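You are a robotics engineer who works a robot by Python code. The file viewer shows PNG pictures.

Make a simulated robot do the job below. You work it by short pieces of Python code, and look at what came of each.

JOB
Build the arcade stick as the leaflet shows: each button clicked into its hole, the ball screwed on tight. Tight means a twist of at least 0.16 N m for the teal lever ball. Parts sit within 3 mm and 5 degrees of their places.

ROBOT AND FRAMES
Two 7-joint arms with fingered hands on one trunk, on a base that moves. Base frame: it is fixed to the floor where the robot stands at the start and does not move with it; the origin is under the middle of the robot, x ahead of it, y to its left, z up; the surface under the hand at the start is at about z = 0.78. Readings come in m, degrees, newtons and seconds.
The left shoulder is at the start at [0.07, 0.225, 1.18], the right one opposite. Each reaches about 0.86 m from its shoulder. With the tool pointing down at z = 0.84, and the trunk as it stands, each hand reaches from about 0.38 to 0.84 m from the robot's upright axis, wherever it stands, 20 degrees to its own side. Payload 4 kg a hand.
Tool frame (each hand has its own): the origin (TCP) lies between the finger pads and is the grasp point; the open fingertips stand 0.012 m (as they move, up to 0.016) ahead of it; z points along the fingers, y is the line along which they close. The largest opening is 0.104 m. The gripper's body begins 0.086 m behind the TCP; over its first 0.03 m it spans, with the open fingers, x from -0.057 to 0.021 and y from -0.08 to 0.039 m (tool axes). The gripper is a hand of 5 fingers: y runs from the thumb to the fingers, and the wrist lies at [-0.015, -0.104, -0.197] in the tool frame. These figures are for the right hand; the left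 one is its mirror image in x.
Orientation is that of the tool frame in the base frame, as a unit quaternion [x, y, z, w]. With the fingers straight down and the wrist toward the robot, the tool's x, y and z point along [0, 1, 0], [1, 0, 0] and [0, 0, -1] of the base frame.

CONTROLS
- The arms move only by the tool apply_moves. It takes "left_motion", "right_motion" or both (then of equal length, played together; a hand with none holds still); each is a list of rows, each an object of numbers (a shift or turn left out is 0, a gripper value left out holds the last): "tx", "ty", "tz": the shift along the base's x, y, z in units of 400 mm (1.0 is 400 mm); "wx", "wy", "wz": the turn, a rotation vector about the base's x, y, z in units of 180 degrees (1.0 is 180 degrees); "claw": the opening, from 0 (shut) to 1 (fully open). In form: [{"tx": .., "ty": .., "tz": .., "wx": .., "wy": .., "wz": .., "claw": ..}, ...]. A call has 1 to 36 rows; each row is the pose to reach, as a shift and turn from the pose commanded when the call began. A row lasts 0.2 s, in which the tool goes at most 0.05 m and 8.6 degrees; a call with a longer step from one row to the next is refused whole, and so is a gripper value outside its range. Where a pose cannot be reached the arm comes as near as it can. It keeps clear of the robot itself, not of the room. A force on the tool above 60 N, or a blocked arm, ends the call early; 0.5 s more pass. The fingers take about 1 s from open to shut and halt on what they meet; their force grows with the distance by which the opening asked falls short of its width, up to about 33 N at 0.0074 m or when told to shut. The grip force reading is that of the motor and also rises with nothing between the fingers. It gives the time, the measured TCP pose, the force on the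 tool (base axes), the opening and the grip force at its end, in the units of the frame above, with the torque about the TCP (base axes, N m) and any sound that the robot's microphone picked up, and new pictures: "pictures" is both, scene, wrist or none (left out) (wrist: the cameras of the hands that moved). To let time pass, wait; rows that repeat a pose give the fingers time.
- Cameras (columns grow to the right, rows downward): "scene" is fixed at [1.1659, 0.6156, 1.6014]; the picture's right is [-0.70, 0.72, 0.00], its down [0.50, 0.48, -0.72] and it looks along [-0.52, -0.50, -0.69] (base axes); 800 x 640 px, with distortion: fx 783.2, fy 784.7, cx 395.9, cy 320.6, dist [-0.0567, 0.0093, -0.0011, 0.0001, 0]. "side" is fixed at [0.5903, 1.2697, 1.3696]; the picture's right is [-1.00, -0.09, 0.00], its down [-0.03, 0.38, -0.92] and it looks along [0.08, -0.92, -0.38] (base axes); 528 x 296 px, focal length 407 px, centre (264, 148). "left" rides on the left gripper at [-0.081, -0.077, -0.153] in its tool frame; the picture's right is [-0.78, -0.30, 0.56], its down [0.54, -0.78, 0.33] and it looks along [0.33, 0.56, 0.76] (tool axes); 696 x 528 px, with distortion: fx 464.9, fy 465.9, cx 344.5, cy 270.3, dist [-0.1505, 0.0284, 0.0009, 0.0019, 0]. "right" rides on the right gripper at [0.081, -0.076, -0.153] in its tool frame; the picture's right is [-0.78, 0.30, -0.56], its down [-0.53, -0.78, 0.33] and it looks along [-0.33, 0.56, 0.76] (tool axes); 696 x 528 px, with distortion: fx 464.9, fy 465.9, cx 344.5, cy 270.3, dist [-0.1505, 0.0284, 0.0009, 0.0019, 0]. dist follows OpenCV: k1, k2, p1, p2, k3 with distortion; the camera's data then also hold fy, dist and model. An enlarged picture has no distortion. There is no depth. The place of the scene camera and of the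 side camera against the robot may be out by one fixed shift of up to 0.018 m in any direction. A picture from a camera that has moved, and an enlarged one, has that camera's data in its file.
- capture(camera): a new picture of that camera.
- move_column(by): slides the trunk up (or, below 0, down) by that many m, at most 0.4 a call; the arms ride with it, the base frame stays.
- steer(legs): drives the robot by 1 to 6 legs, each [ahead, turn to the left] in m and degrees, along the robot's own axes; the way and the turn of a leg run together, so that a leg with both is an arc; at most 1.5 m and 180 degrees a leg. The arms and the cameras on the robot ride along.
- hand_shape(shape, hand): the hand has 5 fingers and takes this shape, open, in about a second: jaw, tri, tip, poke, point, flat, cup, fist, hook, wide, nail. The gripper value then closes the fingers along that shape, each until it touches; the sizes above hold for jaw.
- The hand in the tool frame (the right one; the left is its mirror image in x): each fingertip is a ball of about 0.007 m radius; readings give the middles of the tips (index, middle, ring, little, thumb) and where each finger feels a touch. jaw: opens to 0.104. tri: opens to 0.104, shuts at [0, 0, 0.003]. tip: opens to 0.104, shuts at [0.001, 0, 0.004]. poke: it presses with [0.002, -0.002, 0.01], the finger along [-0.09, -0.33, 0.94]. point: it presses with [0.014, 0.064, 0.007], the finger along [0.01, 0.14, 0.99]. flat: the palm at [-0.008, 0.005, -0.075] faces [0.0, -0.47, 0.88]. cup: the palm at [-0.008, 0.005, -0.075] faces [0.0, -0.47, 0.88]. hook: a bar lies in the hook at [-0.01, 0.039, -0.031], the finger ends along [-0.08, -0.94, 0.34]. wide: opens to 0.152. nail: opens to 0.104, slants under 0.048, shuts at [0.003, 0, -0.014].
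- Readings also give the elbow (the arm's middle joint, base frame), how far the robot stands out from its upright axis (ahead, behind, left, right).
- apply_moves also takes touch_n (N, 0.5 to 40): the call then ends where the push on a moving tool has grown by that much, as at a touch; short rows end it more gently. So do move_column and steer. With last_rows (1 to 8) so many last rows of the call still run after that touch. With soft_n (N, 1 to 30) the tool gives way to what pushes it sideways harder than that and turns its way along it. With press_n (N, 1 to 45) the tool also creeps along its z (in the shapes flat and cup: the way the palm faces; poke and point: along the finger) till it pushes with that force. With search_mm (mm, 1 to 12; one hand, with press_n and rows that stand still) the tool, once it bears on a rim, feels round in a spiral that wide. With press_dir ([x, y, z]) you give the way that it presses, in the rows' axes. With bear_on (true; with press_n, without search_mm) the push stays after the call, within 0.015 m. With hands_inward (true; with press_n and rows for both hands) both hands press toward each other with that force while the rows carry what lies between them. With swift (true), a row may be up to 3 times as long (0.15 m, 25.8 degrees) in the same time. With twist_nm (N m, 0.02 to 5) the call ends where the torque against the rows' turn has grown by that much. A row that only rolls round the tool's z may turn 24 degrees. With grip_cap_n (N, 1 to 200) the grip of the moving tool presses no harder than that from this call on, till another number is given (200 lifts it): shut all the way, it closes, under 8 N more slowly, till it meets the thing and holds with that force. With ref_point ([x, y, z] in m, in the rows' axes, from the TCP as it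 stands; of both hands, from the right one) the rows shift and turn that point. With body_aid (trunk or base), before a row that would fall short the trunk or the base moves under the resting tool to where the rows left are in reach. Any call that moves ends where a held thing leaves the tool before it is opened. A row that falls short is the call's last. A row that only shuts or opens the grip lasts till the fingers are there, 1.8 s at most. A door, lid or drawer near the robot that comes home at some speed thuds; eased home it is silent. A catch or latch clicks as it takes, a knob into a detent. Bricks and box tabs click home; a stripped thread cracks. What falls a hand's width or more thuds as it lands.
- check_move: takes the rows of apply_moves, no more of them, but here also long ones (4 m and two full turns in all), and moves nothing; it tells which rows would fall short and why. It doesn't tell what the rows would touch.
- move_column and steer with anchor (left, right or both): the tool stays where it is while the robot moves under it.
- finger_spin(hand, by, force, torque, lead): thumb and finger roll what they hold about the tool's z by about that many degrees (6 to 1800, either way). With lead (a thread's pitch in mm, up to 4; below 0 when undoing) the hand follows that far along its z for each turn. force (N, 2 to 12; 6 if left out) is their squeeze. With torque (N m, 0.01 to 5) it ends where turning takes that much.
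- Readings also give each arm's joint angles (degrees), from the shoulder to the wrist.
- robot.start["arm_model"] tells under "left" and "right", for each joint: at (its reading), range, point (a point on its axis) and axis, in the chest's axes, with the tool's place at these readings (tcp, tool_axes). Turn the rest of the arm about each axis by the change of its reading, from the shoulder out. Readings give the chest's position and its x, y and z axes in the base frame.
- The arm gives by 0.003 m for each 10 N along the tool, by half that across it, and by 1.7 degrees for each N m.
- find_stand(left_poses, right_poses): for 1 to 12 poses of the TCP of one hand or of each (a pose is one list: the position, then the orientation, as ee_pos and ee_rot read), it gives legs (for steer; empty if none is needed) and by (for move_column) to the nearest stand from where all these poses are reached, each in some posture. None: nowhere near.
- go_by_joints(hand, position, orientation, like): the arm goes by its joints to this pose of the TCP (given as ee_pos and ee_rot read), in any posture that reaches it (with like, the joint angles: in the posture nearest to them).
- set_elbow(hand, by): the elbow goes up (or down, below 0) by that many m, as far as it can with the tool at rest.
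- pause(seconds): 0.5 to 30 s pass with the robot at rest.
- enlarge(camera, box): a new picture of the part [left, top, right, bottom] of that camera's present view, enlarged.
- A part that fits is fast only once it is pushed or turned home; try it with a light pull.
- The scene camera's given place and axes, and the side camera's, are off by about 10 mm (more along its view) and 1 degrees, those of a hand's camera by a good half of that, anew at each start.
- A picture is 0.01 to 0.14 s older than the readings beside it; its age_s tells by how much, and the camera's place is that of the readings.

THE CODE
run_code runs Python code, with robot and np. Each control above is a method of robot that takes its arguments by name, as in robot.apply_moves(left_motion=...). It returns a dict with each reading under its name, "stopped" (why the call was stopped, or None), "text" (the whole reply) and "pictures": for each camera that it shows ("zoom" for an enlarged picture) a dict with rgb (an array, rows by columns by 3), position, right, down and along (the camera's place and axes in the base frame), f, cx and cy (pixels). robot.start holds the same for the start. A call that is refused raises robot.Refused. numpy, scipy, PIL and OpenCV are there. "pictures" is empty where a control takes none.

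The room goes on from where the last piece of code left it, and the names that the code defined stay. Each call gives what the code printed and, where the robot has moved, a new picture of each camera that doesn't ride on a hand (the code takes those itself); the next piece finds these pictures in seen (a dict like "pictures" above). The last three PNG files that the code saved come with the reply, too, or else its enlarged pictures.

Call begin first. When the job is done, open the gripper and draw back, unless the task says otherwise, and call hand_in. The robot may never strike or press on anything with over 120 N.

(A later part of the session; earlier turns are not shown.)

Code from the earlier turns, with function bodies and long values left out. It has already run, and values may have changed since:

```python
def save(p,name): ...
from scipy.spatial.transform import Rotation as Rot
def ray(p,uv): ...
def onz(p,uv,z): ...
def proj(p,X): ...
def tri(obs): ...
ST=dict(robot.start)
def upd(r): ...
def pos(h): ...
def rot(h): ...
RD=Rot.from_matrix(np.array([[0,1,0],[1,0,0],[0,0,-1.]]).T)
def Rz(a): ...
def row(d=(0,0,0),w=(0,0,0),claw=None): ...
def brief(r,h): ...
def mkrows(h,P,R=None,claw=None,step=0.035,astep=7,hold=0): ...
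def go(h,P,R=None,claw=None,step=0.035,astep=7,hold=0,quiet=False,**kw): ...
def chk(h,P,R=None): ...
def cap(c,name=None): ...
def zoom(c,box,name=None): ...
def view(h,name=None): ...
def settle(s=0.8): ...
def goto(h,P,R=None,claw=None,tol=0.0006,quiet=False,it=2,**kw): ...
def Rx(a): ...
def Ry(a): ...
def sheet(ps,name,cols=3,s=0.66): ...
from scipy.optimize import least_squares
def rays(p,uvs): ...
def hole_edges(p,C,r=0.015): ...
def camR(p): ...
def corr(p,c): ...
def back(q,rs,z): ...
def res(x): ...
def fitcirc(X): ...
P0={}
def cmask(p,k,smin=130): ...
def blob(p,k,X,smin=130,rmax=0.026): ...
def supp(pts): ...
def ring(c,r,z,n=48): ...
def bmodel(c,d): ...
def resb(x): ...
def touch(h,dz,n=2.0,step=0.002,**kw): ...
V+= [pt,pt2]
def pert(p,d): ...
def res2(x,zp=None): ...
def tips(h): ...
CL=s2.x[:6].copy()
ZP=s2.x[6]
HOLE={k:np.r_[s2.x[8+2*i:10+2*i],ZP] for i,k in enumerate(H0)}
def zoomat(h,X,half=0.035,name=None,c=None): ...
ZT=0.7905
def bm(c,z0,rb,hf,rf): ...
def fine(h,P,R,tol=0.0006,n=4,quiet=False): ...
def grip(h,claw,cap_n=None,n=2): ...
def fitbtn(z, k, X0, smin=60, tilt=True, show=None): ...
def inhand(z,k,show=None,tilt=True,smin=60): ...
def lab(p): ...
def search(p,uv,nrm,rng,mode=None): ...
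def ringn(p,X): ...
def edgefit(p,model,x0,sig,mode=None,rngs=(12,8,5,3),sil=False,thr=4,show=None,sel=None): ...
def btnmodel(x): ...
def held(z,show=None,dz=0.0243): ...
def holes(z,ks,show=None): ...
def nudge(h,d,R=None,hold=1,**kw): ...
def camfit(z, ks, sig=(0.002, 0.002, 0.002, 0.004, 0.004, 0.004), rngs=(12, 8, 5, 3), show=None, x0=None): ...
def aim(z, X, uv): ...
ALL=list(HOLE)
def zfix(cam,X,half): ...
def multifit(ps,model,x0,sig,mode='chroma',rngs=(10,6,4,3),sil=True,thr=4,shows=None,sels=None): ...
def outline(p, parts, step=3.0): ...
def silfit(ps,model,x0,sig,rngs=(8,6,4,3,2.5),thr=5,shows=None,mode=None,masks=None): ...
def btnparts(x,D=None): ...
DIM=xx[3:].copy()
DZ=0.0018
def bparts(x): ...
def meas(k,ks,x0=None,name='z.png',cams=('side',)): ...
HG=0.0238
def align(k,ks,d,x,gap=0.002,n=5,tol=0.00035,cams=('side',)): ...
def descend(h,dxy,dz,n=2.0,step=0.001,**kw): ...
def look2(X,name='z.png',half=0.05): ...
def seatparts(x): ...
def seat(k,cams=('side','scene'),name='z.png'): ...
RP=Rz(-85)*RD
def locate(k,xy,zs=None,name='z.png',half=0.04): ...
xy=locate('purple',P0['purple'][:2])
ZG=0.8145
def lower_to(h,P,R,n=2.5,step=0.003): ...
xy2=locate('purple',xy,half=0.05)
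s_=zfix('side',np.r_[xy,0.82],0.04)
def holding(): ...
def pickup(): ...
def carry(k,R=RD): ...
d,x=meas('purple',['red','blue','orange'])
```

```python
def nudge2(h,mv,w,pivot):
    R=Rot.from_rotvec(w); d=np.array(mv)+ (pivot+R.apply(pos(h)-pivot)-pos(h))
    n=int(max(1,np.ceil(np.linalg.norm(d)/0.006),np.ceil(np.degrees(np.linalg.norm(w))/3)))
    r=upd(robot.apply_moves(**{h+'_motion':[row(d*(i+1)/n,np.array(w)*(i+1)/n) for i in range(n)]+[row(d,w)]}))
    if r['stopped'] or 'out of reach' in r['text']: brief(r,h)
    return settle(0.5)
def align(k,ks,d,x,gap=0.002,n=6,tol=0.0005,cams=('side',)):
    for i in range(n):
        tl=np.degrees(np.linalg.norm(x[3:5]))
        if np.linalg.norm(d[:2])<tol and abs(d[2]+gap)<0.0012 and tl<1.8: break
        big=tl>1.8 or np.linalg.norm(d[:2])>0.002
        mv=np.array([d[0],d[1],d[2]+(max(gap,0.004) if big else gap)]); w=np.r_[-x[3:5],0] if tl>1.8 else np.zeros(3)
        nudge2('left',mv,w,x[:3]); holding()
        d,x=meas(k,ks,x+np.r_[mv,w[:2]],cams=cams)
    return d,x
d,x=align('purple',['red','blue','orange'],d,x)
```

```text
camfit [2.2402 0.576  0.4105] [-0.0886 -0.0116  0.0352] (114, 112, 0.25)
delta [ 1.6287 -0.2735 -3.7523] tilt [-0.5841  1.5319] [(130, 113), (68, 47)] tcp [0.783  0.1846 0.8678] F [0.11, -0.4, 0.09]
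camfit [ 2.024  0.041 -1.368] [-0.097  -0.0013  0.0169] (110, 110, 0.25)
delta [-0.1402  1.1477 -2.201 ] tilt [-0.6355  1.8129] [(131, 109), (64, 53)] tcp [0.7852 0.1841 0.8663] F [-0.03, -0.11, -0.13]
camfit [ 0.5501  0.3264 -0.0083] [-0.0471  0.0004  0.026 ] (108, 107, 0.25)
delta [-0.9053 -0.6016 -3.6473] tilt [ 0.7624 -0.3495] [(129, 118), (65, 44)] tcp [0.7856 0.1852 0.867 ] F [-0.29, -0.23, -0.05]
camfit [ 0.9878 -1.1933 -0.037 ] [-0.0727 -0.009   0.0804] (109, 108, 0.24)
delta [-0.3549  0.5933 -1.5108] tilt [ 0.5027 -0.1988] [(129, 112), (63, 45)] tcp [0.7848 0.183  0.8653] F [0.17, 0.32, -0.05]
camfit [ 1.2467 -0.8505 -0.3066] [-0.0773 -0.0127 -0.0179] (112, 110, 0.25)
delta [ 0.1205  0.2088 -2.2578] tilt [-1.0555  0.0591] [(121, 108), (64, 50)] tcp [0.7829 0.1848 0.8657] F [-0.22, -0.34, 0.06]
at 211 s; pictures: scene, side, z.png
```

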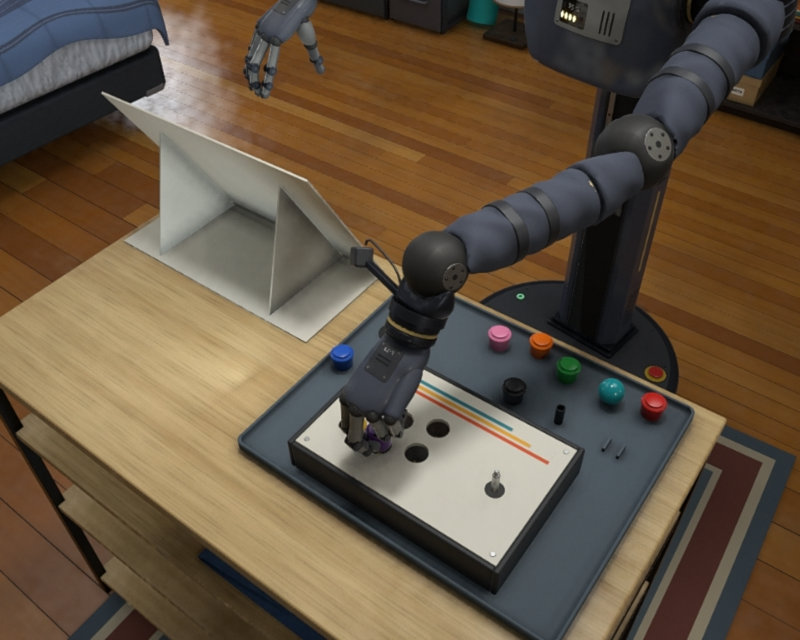

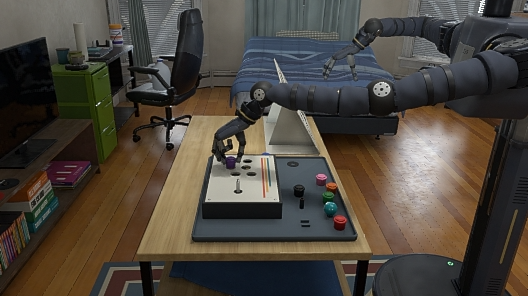

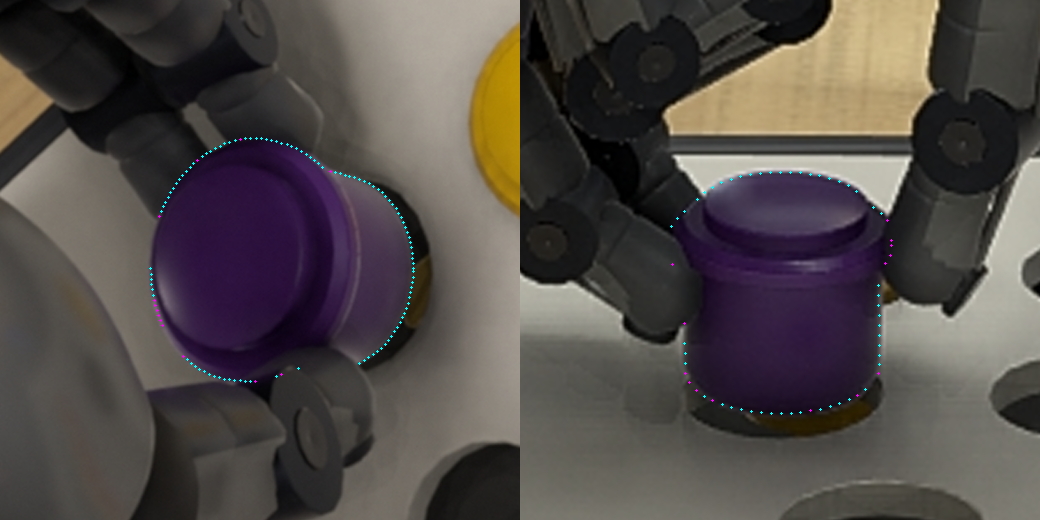

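```python
r=descend('left',d[:2]*0.8,-0.009)
print(pos('left'),ST['left_mean force'])
d,x=meas('purple',['red','blue','orange'],x+[0,0,-0.008,0,0])
```

```text
left t 213.4 stop: None pos [0.7838, 0.1849, 0.8559] rot [0.704, 0.709, -0.004, -0.04] F [0.0, 0.2, -0.1] M [-0.03, -0.01, -0.03] w 0.0235 g 9.9
    left_touch: [[-0.0062, 0.0132, 0.0021], [0.0077, 0.0139, 0.0036], -, -, [-0.0001, -0.0162, 0.0027]] | left joints allow a turn about the tool's z of: [10.0, -20.0]
[0.784  0.1848 0.8556] [-0.13, -0.13, -0.25]
camfit [ 0.8626 -1.2448 -0.7061] [-0.0617 -0.0037  0.0545] (108, 107, 0.25)
delta [-1.6955 -2.6773  5.5882] tilt [12.3747 -8.4006] [(103, 79), (44, 27)] tcp [0.784  0.1848 0.8556] F [-0.13, -0.13, -0.25]
at 214 s; pictures: scene, side, z.png
```

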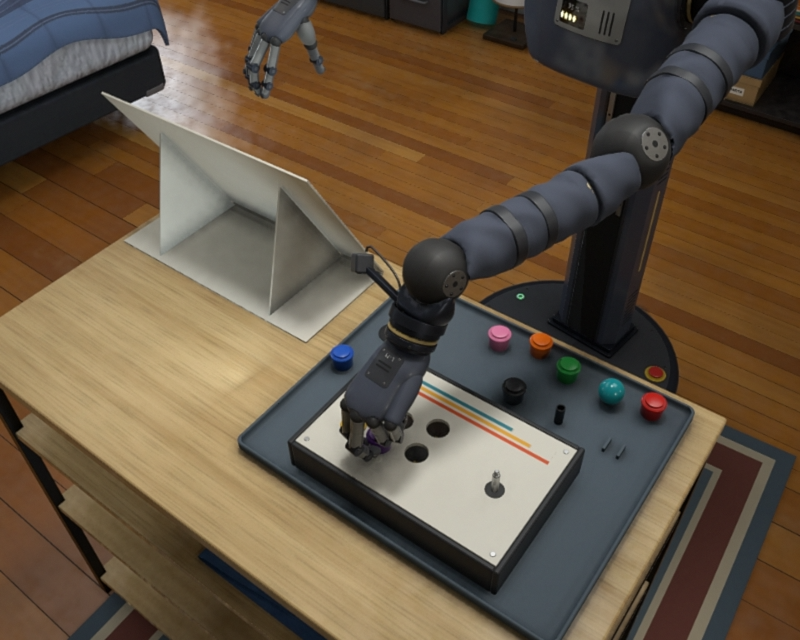

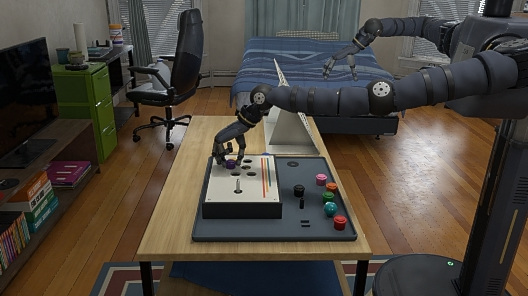

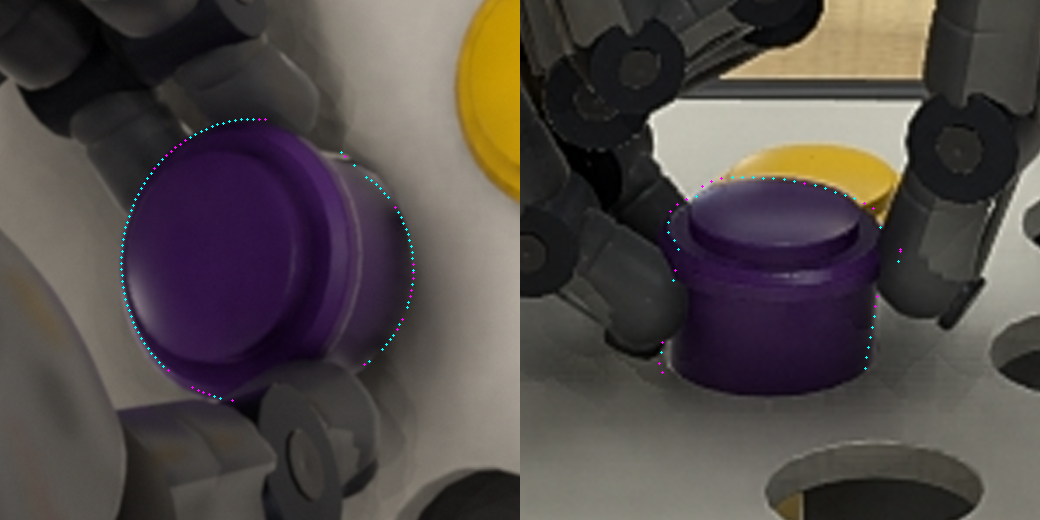

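```python
def release_press(k,wopen=0.040):
    H=HOLE[k]
    r=upd(robot.apply_moves(left_motion=[row(claw=wopen/0.104)]*2)); brief(r,'left')
    nudge('left',[0,0,0.012]); go('left',[H[0],H[1],0.90],RD,step=0.015,quiet=True); settle(0.5)
    x=seat(k,('side',),'z1.png')
    assert x[2]-H[2]+DZ+DIM[2]<0.004
    upd(robot.hand_shape(shape='poke',hand='left'))
    go('left',[H[0]-0.001,H[1]+0.001,0.869],RD,step=0.015,quiet=True); settle(0.5)
    r=touch('left',-0.016,n=9,step=0.001)
    nudge('left',[0,0,0.045])
    seat(k,('side',),'z2.png')
    upd(robot.hand_shape(shape='tri',hand='left'))
release_press('purple')
```

```text
left t 215.6 stop: None pos [0.784, 0.1848, 0.8557] rot [0.704, 0.709, -0.004, -0.04] F [-0.4, 0.1, 0.5] M [-0.03, 0.03, -0.03] w 0.0406 g 0.0
    left_mean force: [-0.18, -0.05, 0.21] | right_mean force: [0.19, -0.06, -0.2] | left joints allow a turn about the tool's z of: [10.0, -20.0]
purple offset from flush mm [ 0.259  -0.0134  0.3678] [(52, 50)]
left t 225.5 stop: None pos [0.782, 0.187, 0.8585] rot [0.708, 0.706, 0.003, 0.002] F [0.3, 2.0, 7.9] M [-0.05, -0.02, 0.05] w 0.0 g 0.1
    left_touch: [[-0.0042, 0.002, 0.0101], -, -, -, -] | left joints allow a turn about the tool's z of: [20.0, -30.0] | heard: snap
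purple offset from flush mm [ 0.0192 -0.0123  0.4217] [(53, 52)]
at 229 s; pictures: scene, side, z1.png, z2.png
```

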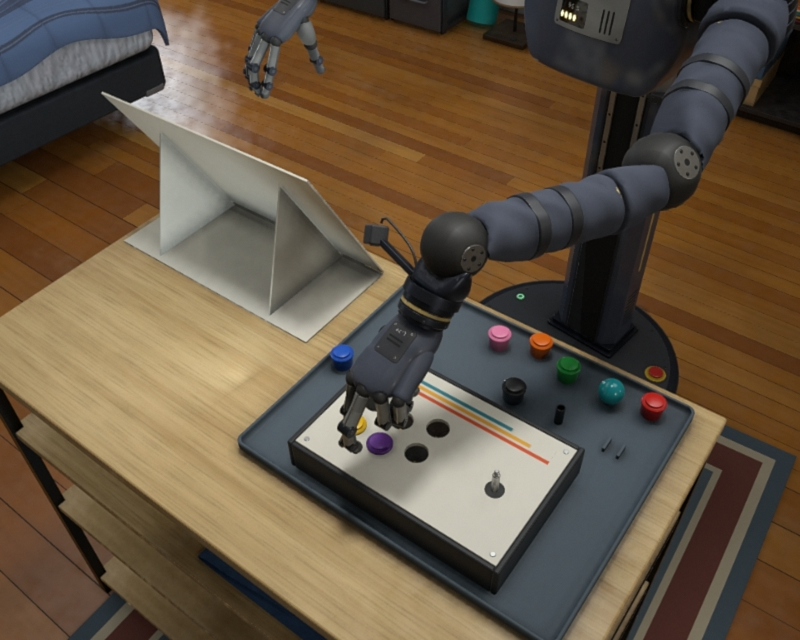

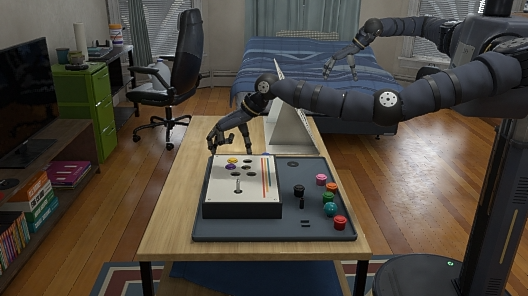

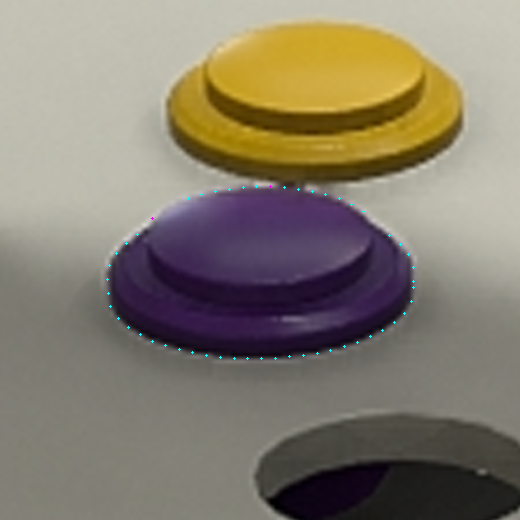

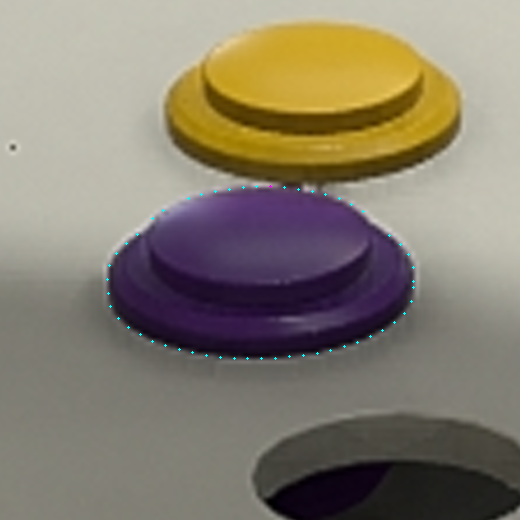

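```python
def approach(k,R,zg=0.815):
    xy=P0[k][:2]
    go('left',[pos('left')[0],pos('left')[1],0.925],None,claw=0.047/0.104,quiet=True)
    go('left',[xy[0],xy[1],0.925],R,quiet=True)
    goto('left',[xy[0],xy[1],0.865],R,it=0)
    xy=locate(k,xy,name='z1.png')
    r=lower_to('left',[xy[0],xy[1],zg],R)
    xy2=locate(k,xy,half=0.05,name='z2.png'); e=xy2-pos('left')[:2]; print('offset in hand',e*1000); return r,e
r,e=approach('green',RD)
```

```text
left at [0.4985 0.263  0.8663] err mm [-0.1368 -1.8392  1.3   ] ang 0.23 w 0.0467 g 0.1 F [0.24, -0.21, 0.13]
located green [0.4964 0.2665] [(222, 191)]
at [0.4975 0.2651 0.8116] err [ 1.0578 -1.4224 -3.4   ] F [0.47, -0.13, -0.08]
located green [0.4969 0.2666] [(173, 153)]
offset in hand [-0.5768  1.4912]
at 239 s; pictures: scene, side, z1.png, z2.png
```

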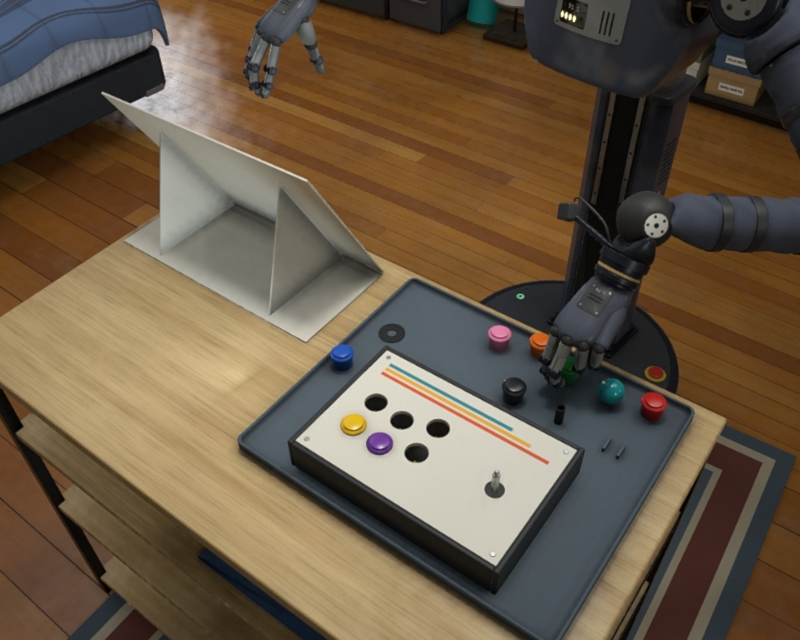

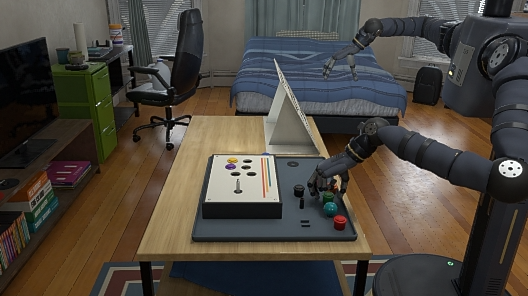

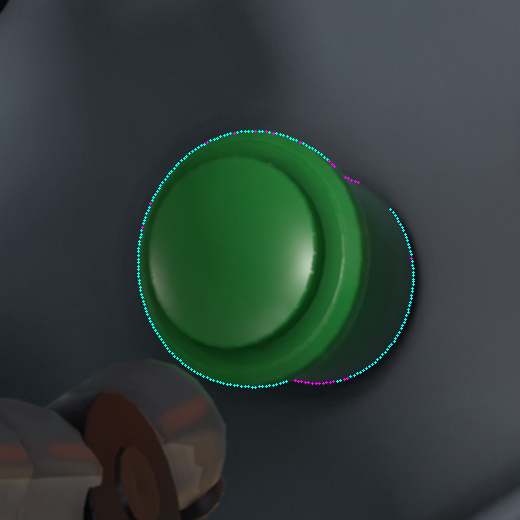

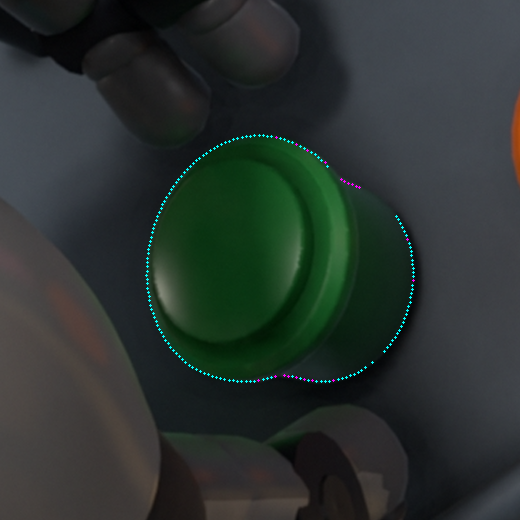

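```python
ms=np.array([p['R'].inv().apply(np.array(p['position'])-p['tcp']) for p in V if 'tcp' in p]); MOUNT=ms.mean(0); print(MOUNT,ms.std(0))
def tcp2():
    p=cap('left'); t=np.array(p['position'])-rot('left').apply(MOUNT); return 0.4*t+0.6*pos('left')
def centre(k,e,zg=0.815):
    t=tcp2(); print('fused',t)
    mv=np.array([e[0],e[1],zg-t[2]])
    if np.linalg.norm(mv)>0.001: nudge('left',mv); print('now',tcp2())
centre('green',e)
pickup(); carry('green')
d,x=meas('green',['red','blue','orange'])
d,x=align('green',['red','blue','orange'],d,x)
```

```text
[-0.082  -0.0764 -0.1527] [0.0008 0.0007 0.0008]
fused [0.4973 0.2654 0.8123]
now [0.4959 0.2655 0.8158]
left t 241.4 stop: None pos [0.4958, 0.2656, 0.8161] rot [0.707, 0.707, -0.002, 0.0] F [-0.9, 0.4, 0.3] M [0.02, -0.01, -0.01] w 0.025 g 6.8
    left_mean force: [-0.25, 0.13, 0.37] | left_touch: [[-0.0075, 0.0132, 0.0037], [0.0065, 0.014, 0.0033], -, -, [-0.0001, -0.0177, 0.0045]] | right_mean force: [-0.09, 0.19, 0.03] | left joints allow a turn about the tool's z of: [210.0, -60.0]
[[-0.0081, 0.018, 0.0045], [0.009, 0.019, 0.0041], [0.0247, -0.0072, -0.0603], [0.0361, -0.007, -0.0663], [0.0, -0.0246, 0.0027]]
left t 243.7 stop: stopped in row 1 (left hand): the held thing left the tool; the commanded pose is now the measured one pos [0.4963, 0.2661, 0.8393] rot [0.707, 0.707, -0.002, 0.0] F [0.2, 0.1, -0.8] M [-0.03, 0.02, 0.01] w 0.0052 g 0.0
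    left joints allow a turn about the tool's z of: [210.0, -60.0] | stopped in row 1 (left hand): the held thing left the tool; the commanded pose is now the measured one
Traceback (most recent call last):
  File "code49", line 10, in <module>
    pickup(); carry('green')
    ~~~~~~^^
  File "code44", line 7, in pickup
    go('left',pos('left')+[0,0,0.02],None,step=0.008,quiet=True); go('left',[pos('left')[0],pos('left')[1],0.915],None,step=0.025,quiet=True); holding()
                                                                                                                                               ~~~~~~~^^
  File "code44", line 4, in holding
    assert ok,(ST['left_width'],ST['left_grip_force'])
           ^^
AssertionError: (0.0052, 0.0)
at 244 s; pictures: scene, side
```

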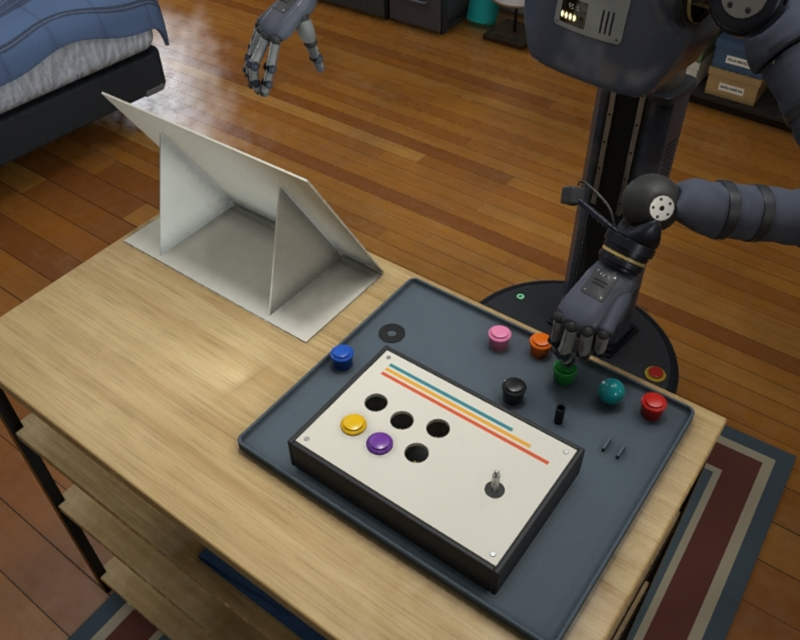

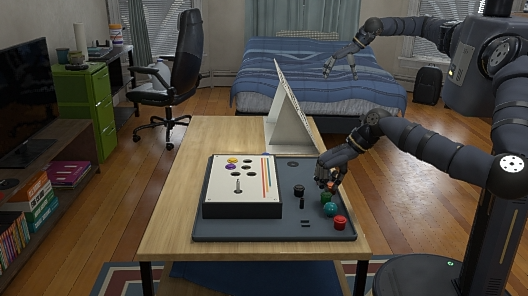

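```python
go('left',[0.50,0.266,0.868],RD,quiet=True,step=0.015)
r=upd(robot.apply_moves(left_motion=[row(claw=0.047/0.104)]*2)); settle(0.5)
xy=locate('green',np.array([0.504,0.266]),name='z1.png',half=0.05)
s_=zfix('side',np.r_[xy,0.81],0.04); save(s_,'z2.png')
```

```text
located green [0.5033 0.2655] [(173, 150)]
at 247 s; pictures: scene, side, z1.png, z2.png
```

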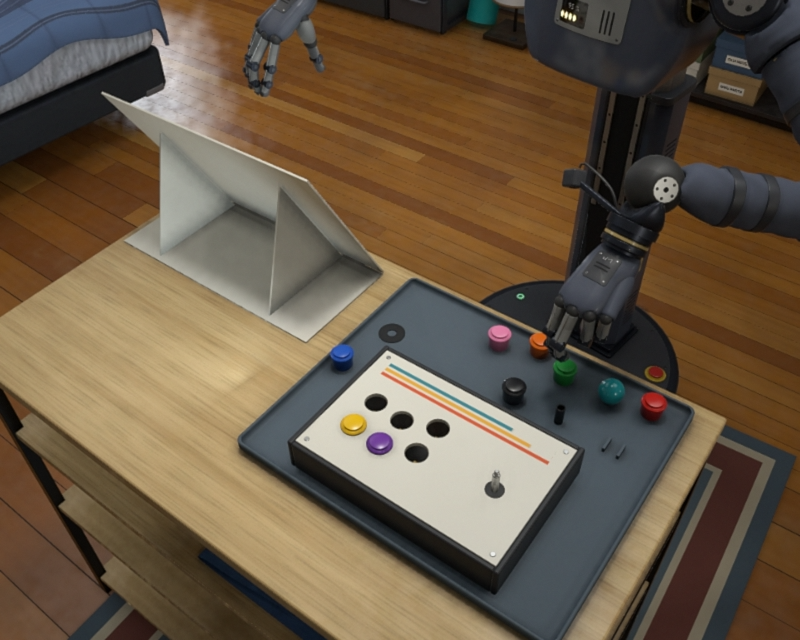

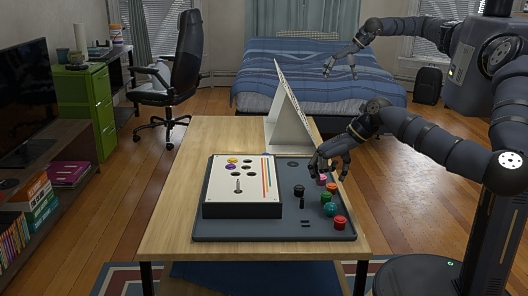

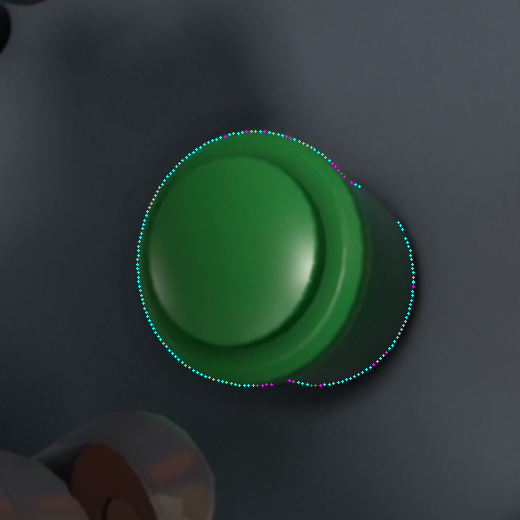

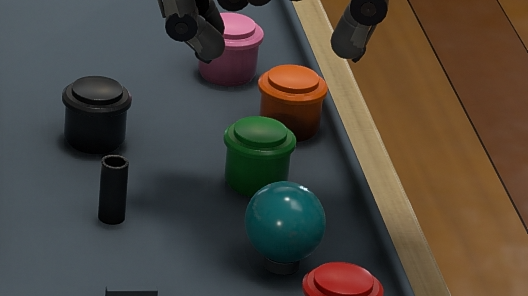

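```python
ZG=0.8125
r=lower_to('left',[xy[0],xy[1],ZG+0.001],RD)
xy2=locate('green',xy,half=0.05,name='z2.png'); e=xy2-pos('left')[:2]; print(e*1000)
centre('green',e*0.7,ZG)
def pickup():
    r=grip('left',0,10,n=3); r=settle(0.6); holding(); print(r.get('left_touch'),r['left_width'],r['left_fingertips'])
    go('left',pos('left')+[0,0,0.006],None,step=0.003,quiet=True); r=settle(0.6); holding(); print(r.get('left_touch'),r['left_width'])
    go('left',[pos('left')[0],pos('left')[1],0.915],None,step=0.02,quiet=True); holding()
pickup(); carry('green')
d,x=meas('green',['red','blue','orange'])
d,x=align('green',['red','blue','orange'],d,x)
```

```text
at [0.5037 0.2645 0.8122] err [ 0.4463 -0.9652 -1.3   ] F [0.06, 0.0, -0.03]
located green [0.5029 0.2642] [(163, 152)]
[-0.7614 -0.3298]
fused [0.5037 0.265  0.8125]
left t 253.0 stop: None pos [0.5037, 0.2644, 0.8122] rot [0.706, 0.708, 0.004, 0.0] F [0.4, -0.5, -0.3] M [0.01, 0.0, 0.04] w 0.0253 g 9.7
    left_mean force: [-0.09, -0.13, 0.18] | left_touch: [[-0.0058, 0.014, 0.0015], [0.007, 0.0134, 0.0029], -, -, [0.0011, -0.0146, -0.0004]] | right_mean force: [-0.06, -0.14, -0.3] | left joints allow a turn about the tool's z of: [210.0, -60.0]
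[[-0.0093, 0.0169, 0.0032], [0.0096, 0.0181, 0.0024], [0.0244, -0.0067, -0.0602], [0.0345, -0.0073, -0.0669], [-0.0008, -0.0196, 0.0017]]
[[-0.0059, 0.013, 0.0016], [0.0061, 0.0141, 0.0028], None, None, [0.0001, -0.0167, 0.0004]] 0.0243 [[-0.0088, 0.0164, 0.0041], [0.0085, 0.0184, 0.004], [0.0247, -0.0067, -0.0633], [0.0361, -0.007, -0.0703], [-0.0001, -0.0199, 0.002]]
[[-0.0062, 0.0126, 0.0009], [0.0067, 0.0139, 0.002], None, None, [-0.0001, -0.0159, -0.0001]] 0.0243
camfit [ 0.351  -0.4082 -1.0361] [-0.0264 -0.0157  0.0258] (109, 109, 0.25)
delta [ -1.0385  -1.8637 -12.9779] tilt [-1.4402  2.7854] [(108, 96), (66, 38)] tcp [0.7656 0.2271 0.8738] F [-0.04, 0.14, 0.29]
camfit [ 0.3401 -0.2741  0.0369] [-0.0525 -0.0022  0.0243] (115, 113, 0.25)
delta [-0.2903  0.2263 -3.7879] tilt [-0.526   0.6258] [(114, 100), (71, 41)] tcp [0.7642 0.2246 0.8637] F [-0.08, 0.11, -0.18]
camfit [ 0.1807 -0.446  -0.3208] [-0.0773 -0.0319  0.11  ] (113, 112, 0.25)
delta [-0.197  -0.9686 -1.4233] tilt [-1.3808  1.9042] [(111, 93), (63, 46)] tcp [0.7628 0.2276 0.8611] F [-0.03, -0.25, 0.35]
camfit [ 0.1415 -1.6222 -0.0774] [-0.0679 -0.0373  0.0434] (115, 115, 0.25)
delta [-0.0511 -0.0607 -3.1245] tilt [-0.137   0.1311] [(113, 98), (67, 52)] tcp [0.7636 0.2248 0.8645] F [0.14, -0.04, -0.44]
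at 265 s; pictures: scene, side, z2.png, z.png
```

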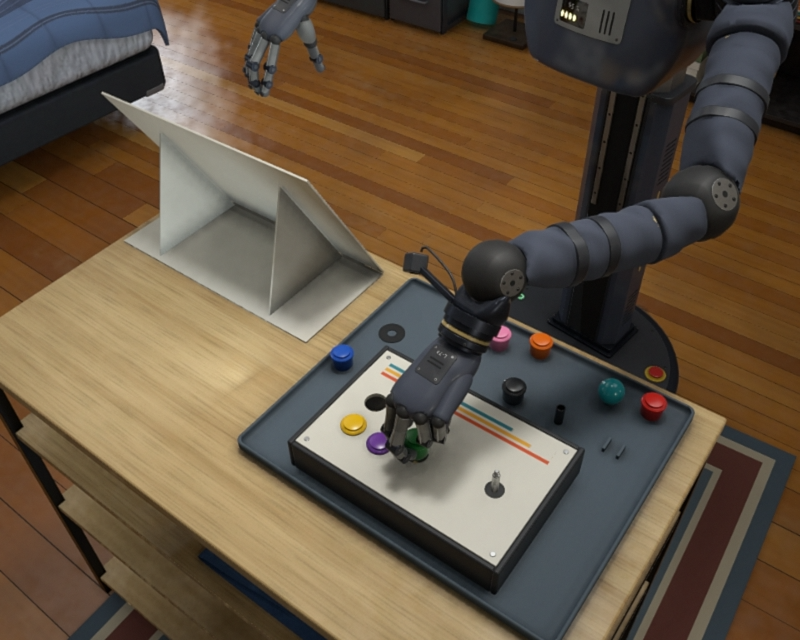

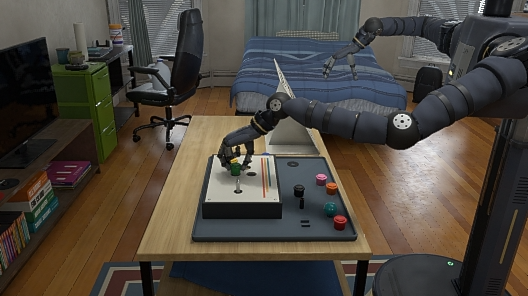

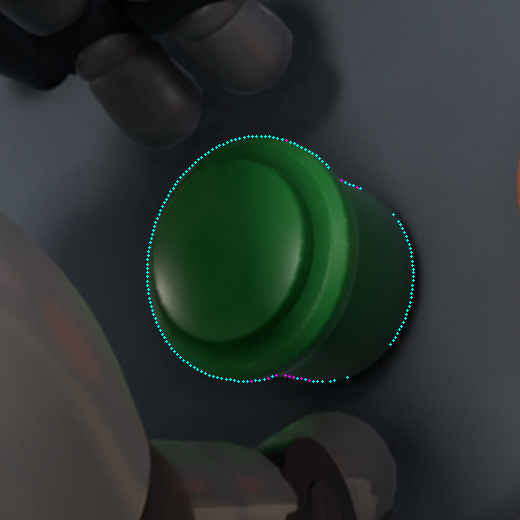

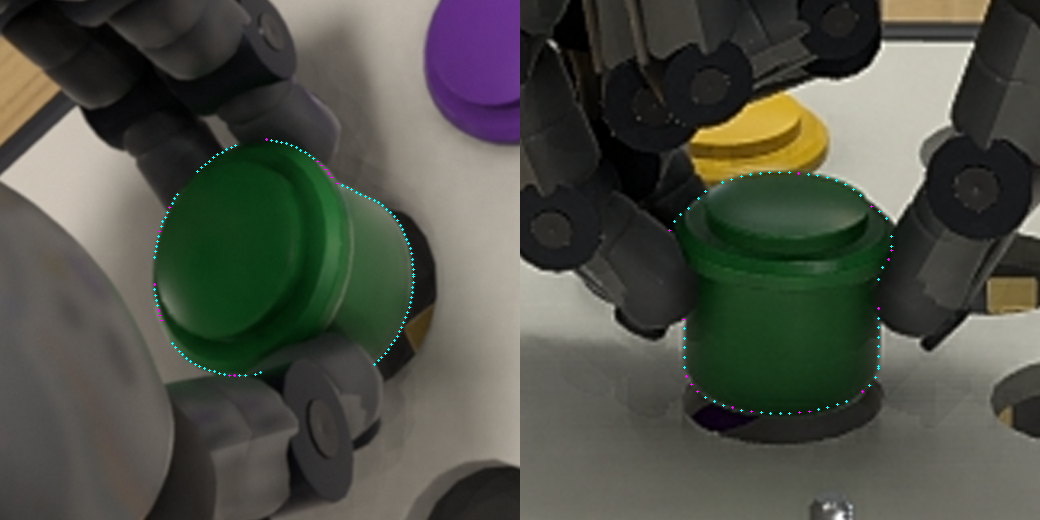

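```python
r=descend('left',d[:2]*0.8,-0.009)
print(pos('left'),ST['left_mean force'])
look2(HOLE['green']+[0,0,0.008],half=0.04);
```

```text
left t 267.0 stop: None pos [0.7631, 0.2227, 0.8561] rot [0.706, 0.706, 0.045, 0.014] F [0.4, 1.0, -0.1] M [0.01, -0.01, 0.01] w 0.0243 g 9.6
    left_touch: [[-0.0055, 0.0129, 0.003], [0.0067, 0.0141, 0.0022], -, -, [0.0018, -0.0147, -0.0001]] | left joints allow a turn about the tool's z of: [50.0, -60.0]
[0.7631 0.2227 0.8559] [0.01, 0.42, 0.12]
at 268 s; pictures: scene, side, z.png
```

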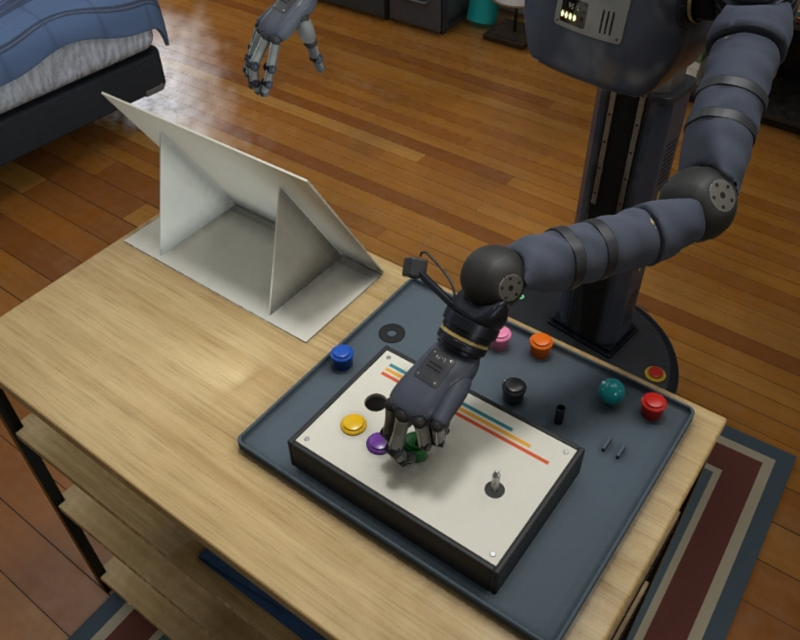

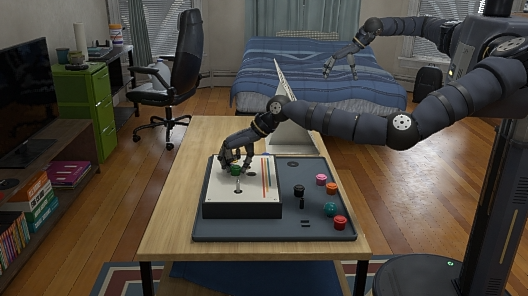

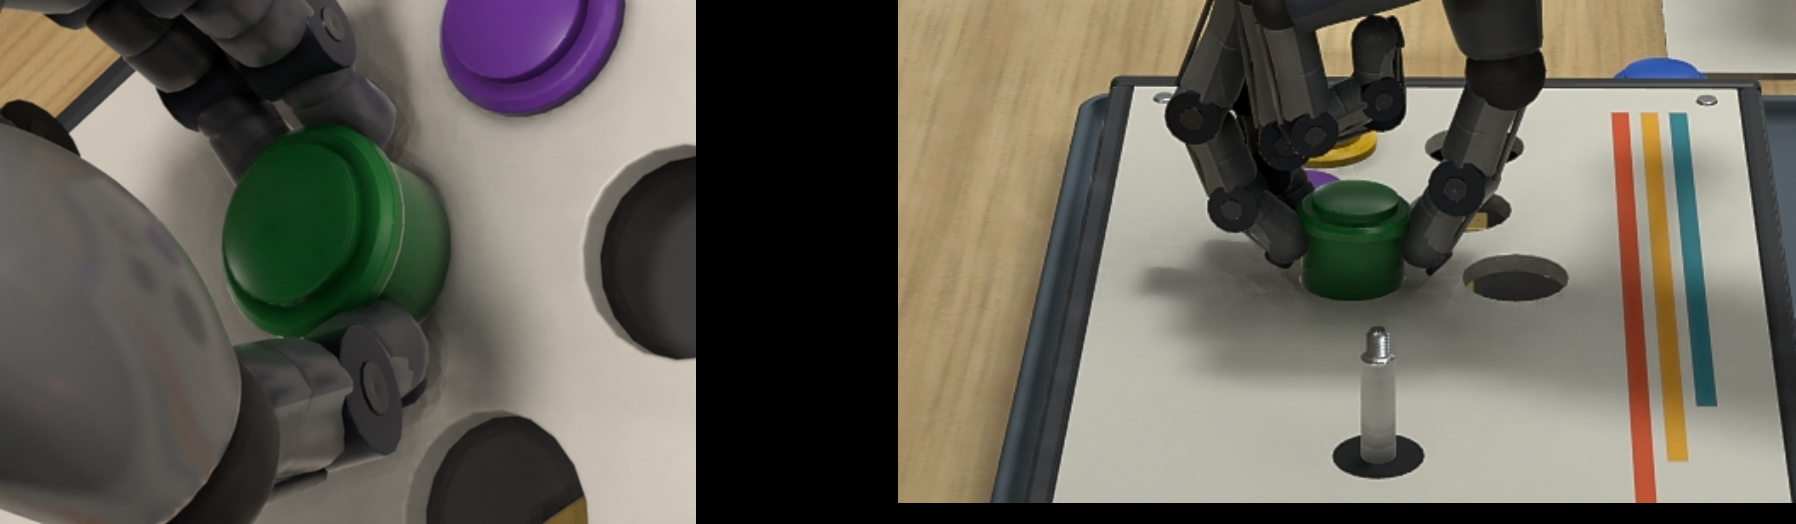

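```python
release_press('green')
r,e=approach('red',RD,zg=0.8135)
s_=zfix('side',np.r_[P0['red'][:2],0.81],0.04); save(s_,'z3.png')
```

```text
left t 269.2 stop: None pos [0.7631, 0.2225, 0.856] rot [0.706, 0.706, 0.045, 0.014] F [-0.4, 0.7, 0.3] M [0.02, 0.0, -0.03] w 0.0403 g 0.1
    left_mean force: [0.05, 0.11, -0.02] | right_mean force: [-0.05, -0.16, 0.18] | left joints allow a turn about the tool's z of: [50.0, -60.0]
green offset from flush mm [0.3217 0.0307 0.2635] [(55, 55)]
left t 278.8 stop: None pos [0.7621, 0.2272, 0.8588] rot [0.708, 0.706, 0.001, 0.006] F [-0.2, 0.9, 8.2] M [-0.06, -0.03, -0.01] w 0.0001 g 0.1
    left_touch: [[-0.0057, 0.0028, 0.0108], -, -, -, -] | left joints allow a turn about the tool's z of: [30.0, -50.0] | heard: snap
green offset from flush mm [-0.0177 -0.0635  0.3867] [(56, 55)]
left at [0.4729 0.3876 0.8657] err mm [-1.0504  0.8538  0.7   ] ang 0.11 w 0.0469 g 0.1 F [-0.03, -0.3, 0.11]
located red [0.4742 0.3858] [(205, 182)]
at [0.4752 0.386  0.812 ] err [ 1.0323  0.203  -1.5   ] F [0.18, -0.36, -0.2]
located red [0.4739 0.3879] [(157, 132)]
offset in hand [-1.3374  1.8857]
at 292 s; pictures: scene, side, z1.png, z2.png, z3.png
```

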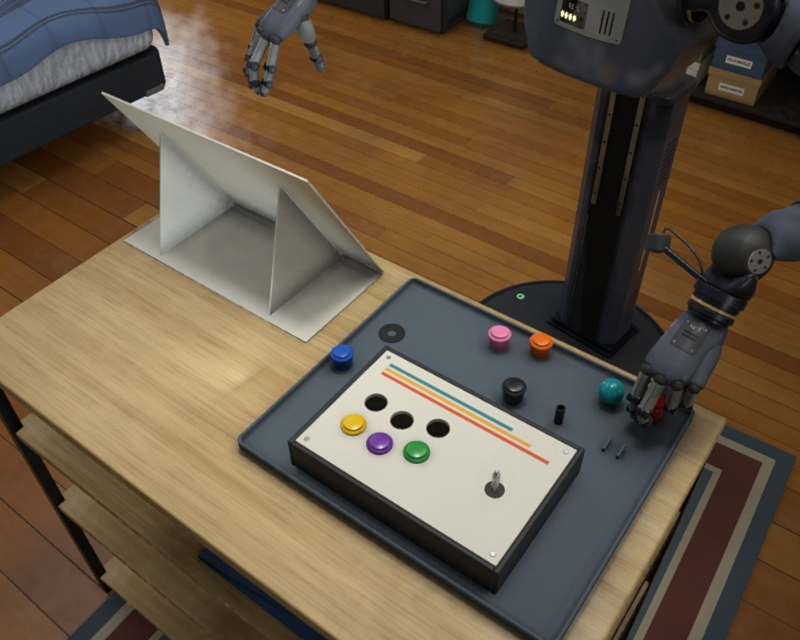

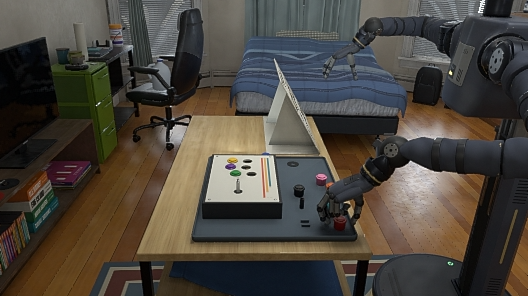

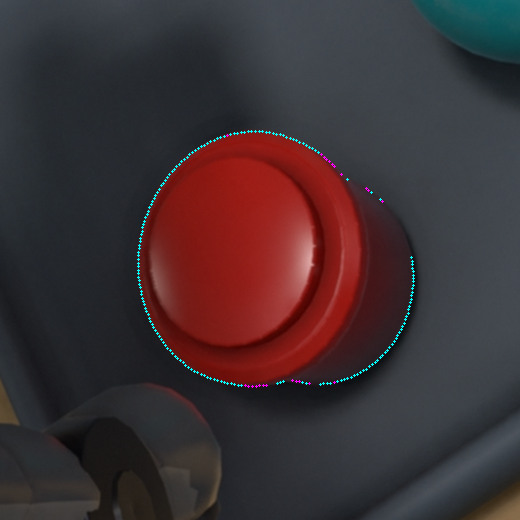

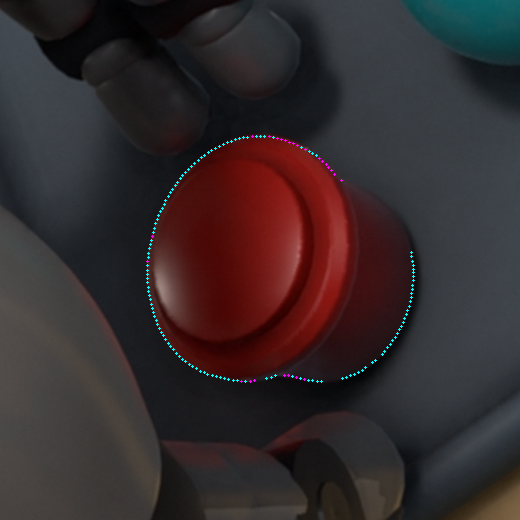

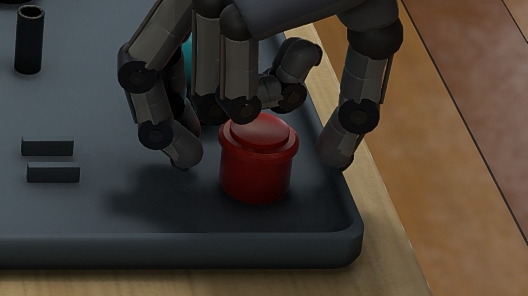

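```python
q15,_=camfit(corr(V[15],CL),ALL,rngs=(5,3,2))
cs_=[[(648,149),(657,158),(216,493),(211,486)],[(665,163),(674,172),(259,483),(254,476)],[(683,177),(692,186),(312,471),(306,463)]]
ang=np.radians(6.9); U_=np.array([np.cos(ang),np.sin(ang)]); W_=np.array([-np.sin(ang),np.cos(ang)])
for c in cs_: print([(round(float(onz(q15,uv,ZP)[:2]@U_),4),round(float(onz(q15,uv,ZP)[:2]@W_),4)) for uv in c])
QQ=[q15]
for i in (0,1,4,5,6):
    q_,_=camfit(corr(V[i],CL),ALL,rngs=(4,3,2)); QQ.append(q_)
def rect(a0,a1,b0,b1,ang):
    U=np.array([np.cos(ang),np.sin(ang),0]);W=np.array([-np.sin(ang),np.cos(ang),0]); return np.array([U*a+W*b+[0,0,ZP] for a,b in[(a0,b0),(a1,b0),(a1,b1),(a0,b1)]])
def stripes(x): return [rect(x[1+4*i],x[2+4*i],x[3+4*i],x[4+4*i],x[0]) for i in range(3)]
x0=[ang]
for c in cs_:
    X=np.array([onz(q15,uv,ZP)[:2] for uv in c]); a=X@U_; b=X@W_; x0+=[(a[1]+a[2])/2,(a[0]+a[3])/2,(b[0]+b[1])/2,(b[2]+b[3])/2]
def dense(parts,n=12):
    return [np.vstack([X[i]+(X[(i+1)%4]-X[i])*np.linspace(0,1,n,endpoint=False)[:,None] for i in range(4)]) for X in parts]
def linefit(ps,model,x0,sig,rngs=(3,2,1.5)):
    x=np.array(x0,float);x0=x.copy();sig=np.array(sig)
    def pts(x):
        A=[];T=[]
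        for X in model(x):
            for i in range(4):
                L=np.linalg.norm(X[(i+1)%4]-X[i]); n=40 if L>0.02 else 3
                t=np.linspace(0.25,0.75,3) if n==3 else np.linspace(0.02,0.98,n)
                A.append(X[i]+(X[(i+1)%4]-X[i])*t[:,None]); T.append(np.tile((X[(i+1)%4]-X[i])/L,(n,1)))
        return np.vstack(A),np.vstack(T)
    for rng in rngs:
        D=[];A,T=pts(x)
        for p in ps:
            uv=proj(p,A); t=proj(p,A+T*0.001)-uv; t/=np.linalg.norm(t,axis=1)[:,None]; n=np.c_[t[:,1],-t[:,0]]
            d,st,ok=search(p,uv,n,rng); k=ok&(st>6); D.append((p,k,(uv+n*d[:,None])[k],n[k]))
        def rr(x):
            A,_=pts(x); return np.concatenate([np.sum((proj(p,A)[k]-tg)*n,1) for p,k,tg,n in D])
        x=least_squares(lambda x:np.r_[(lambda e:np.sign(e)*0.6*np.sqrt(np.log1p((e/0.6)**2)))(rr(x)),(x-x0)/sig],x,x_scale=sig).x
    return x,np.median(abs(rr(x)))
xs,e_=linefit(QQ,stripes,x0,[0.005]+[0.002]*12); print(np.degrees(xs[0]),xs[1:].reshape(3,4),e_)
STR=stripes(xs)
pickup(); carry('red'); cap('left','l.png');
```

```text
camfit [-0.2568  0.6487 -0.9035] [ 0.0686 -0.1142  0.0202] (281, 280, 0.29)
[(0.7088, 0.0204), (0.7037, 0.021), (0.7023, 0.2653), (0.707, 0.2674)]
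[(0.7002, 0.0206), (0.6954, 0.021), (0.694, 0.2363), (0.6983, 0.238)]
[(0.6918, 0.0204), (0.6871, 0.0208), (0.6849, 0.2058), (0.6895, 0.2073)]
camfit [-0.9782 -0.5747  1.2611] [ 0.0498 -0.0864  0.0259] (288, 287, 0.26)
camfit [-0.6954 -0.1613  0.9182] [ 0.0352 -0.0913  0.0207] (288, 287, 0.26)
camfit [0.2996 0.1774 1.1255] [ 0.0376 -0.0778 -0.0003] (288, 287, 0.26)
camfit [ 0.1104 -1.1117  0.9176] [ 0.0015 -0.0731  0.0435] (288, 286, 0.26)
camfit [-0.3419  0.7758  0.666 ] [ 0.0203 -0.0292  0.0407] (288, 288, 0.26)
7.225809881632199 [[0.7048 0.7098 0.0162 0.2637]
 [0.6959 0.701  0.0162 0.2337]
 [0.6869 0.6922 0.0161 0.2038]] 0.24175927628550847
left t 294.0 stop: None pos [0.4752, 0.3861, 0.812] rot [0.707, 0.707, 0.001, 0.0] F [-0.2, 0.1, -0.2] M [0.03, 0.01, 0.01] w 0.0248 g 9.7
    left_mean force: [0.17, 0.2, -0.14] | left_touch: [[-0.0054, 0.0124, 0.0005], [0.0072, 0.014, 0.0027], -, -, [0.0002, -0.0151, 0.0001]] | right_mean force: [0.02, -0.04, -0.11] | left joints allow a turn about the tool's z of: [190.0, -80.0]
[[-0.0078, 0.0167, 0.0041], [0.0086, 0.0185, 0.003], [0.0244, -0.0066, -0.0625], [0.0363, -0.0069, -0.068], [0.0004, -0.0202, 0.0032]]
[[-0.0056, 0.0133, 0.0007], [0.0069, 0.0141, 0.0028], None, None, [0.0002, -0.0155, -0.0001]] 0.0249 [[-0.0078, 0.0167, 0.0041], [0.0086, 0.0185, 0.003], [0.025, -0.0047, -0.0653], [0.0371, -0.0061, -0.0702], [0.0004, -0.0202, 0.0032]]
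[[-0.0062, 0.0134, 0.0009], [0.0068, 0.0143, 0.0022], None, None, [0.0002, -0.0145, 0.0]] 0.0249
at 303 s; pictures: scene, side, l.png
```

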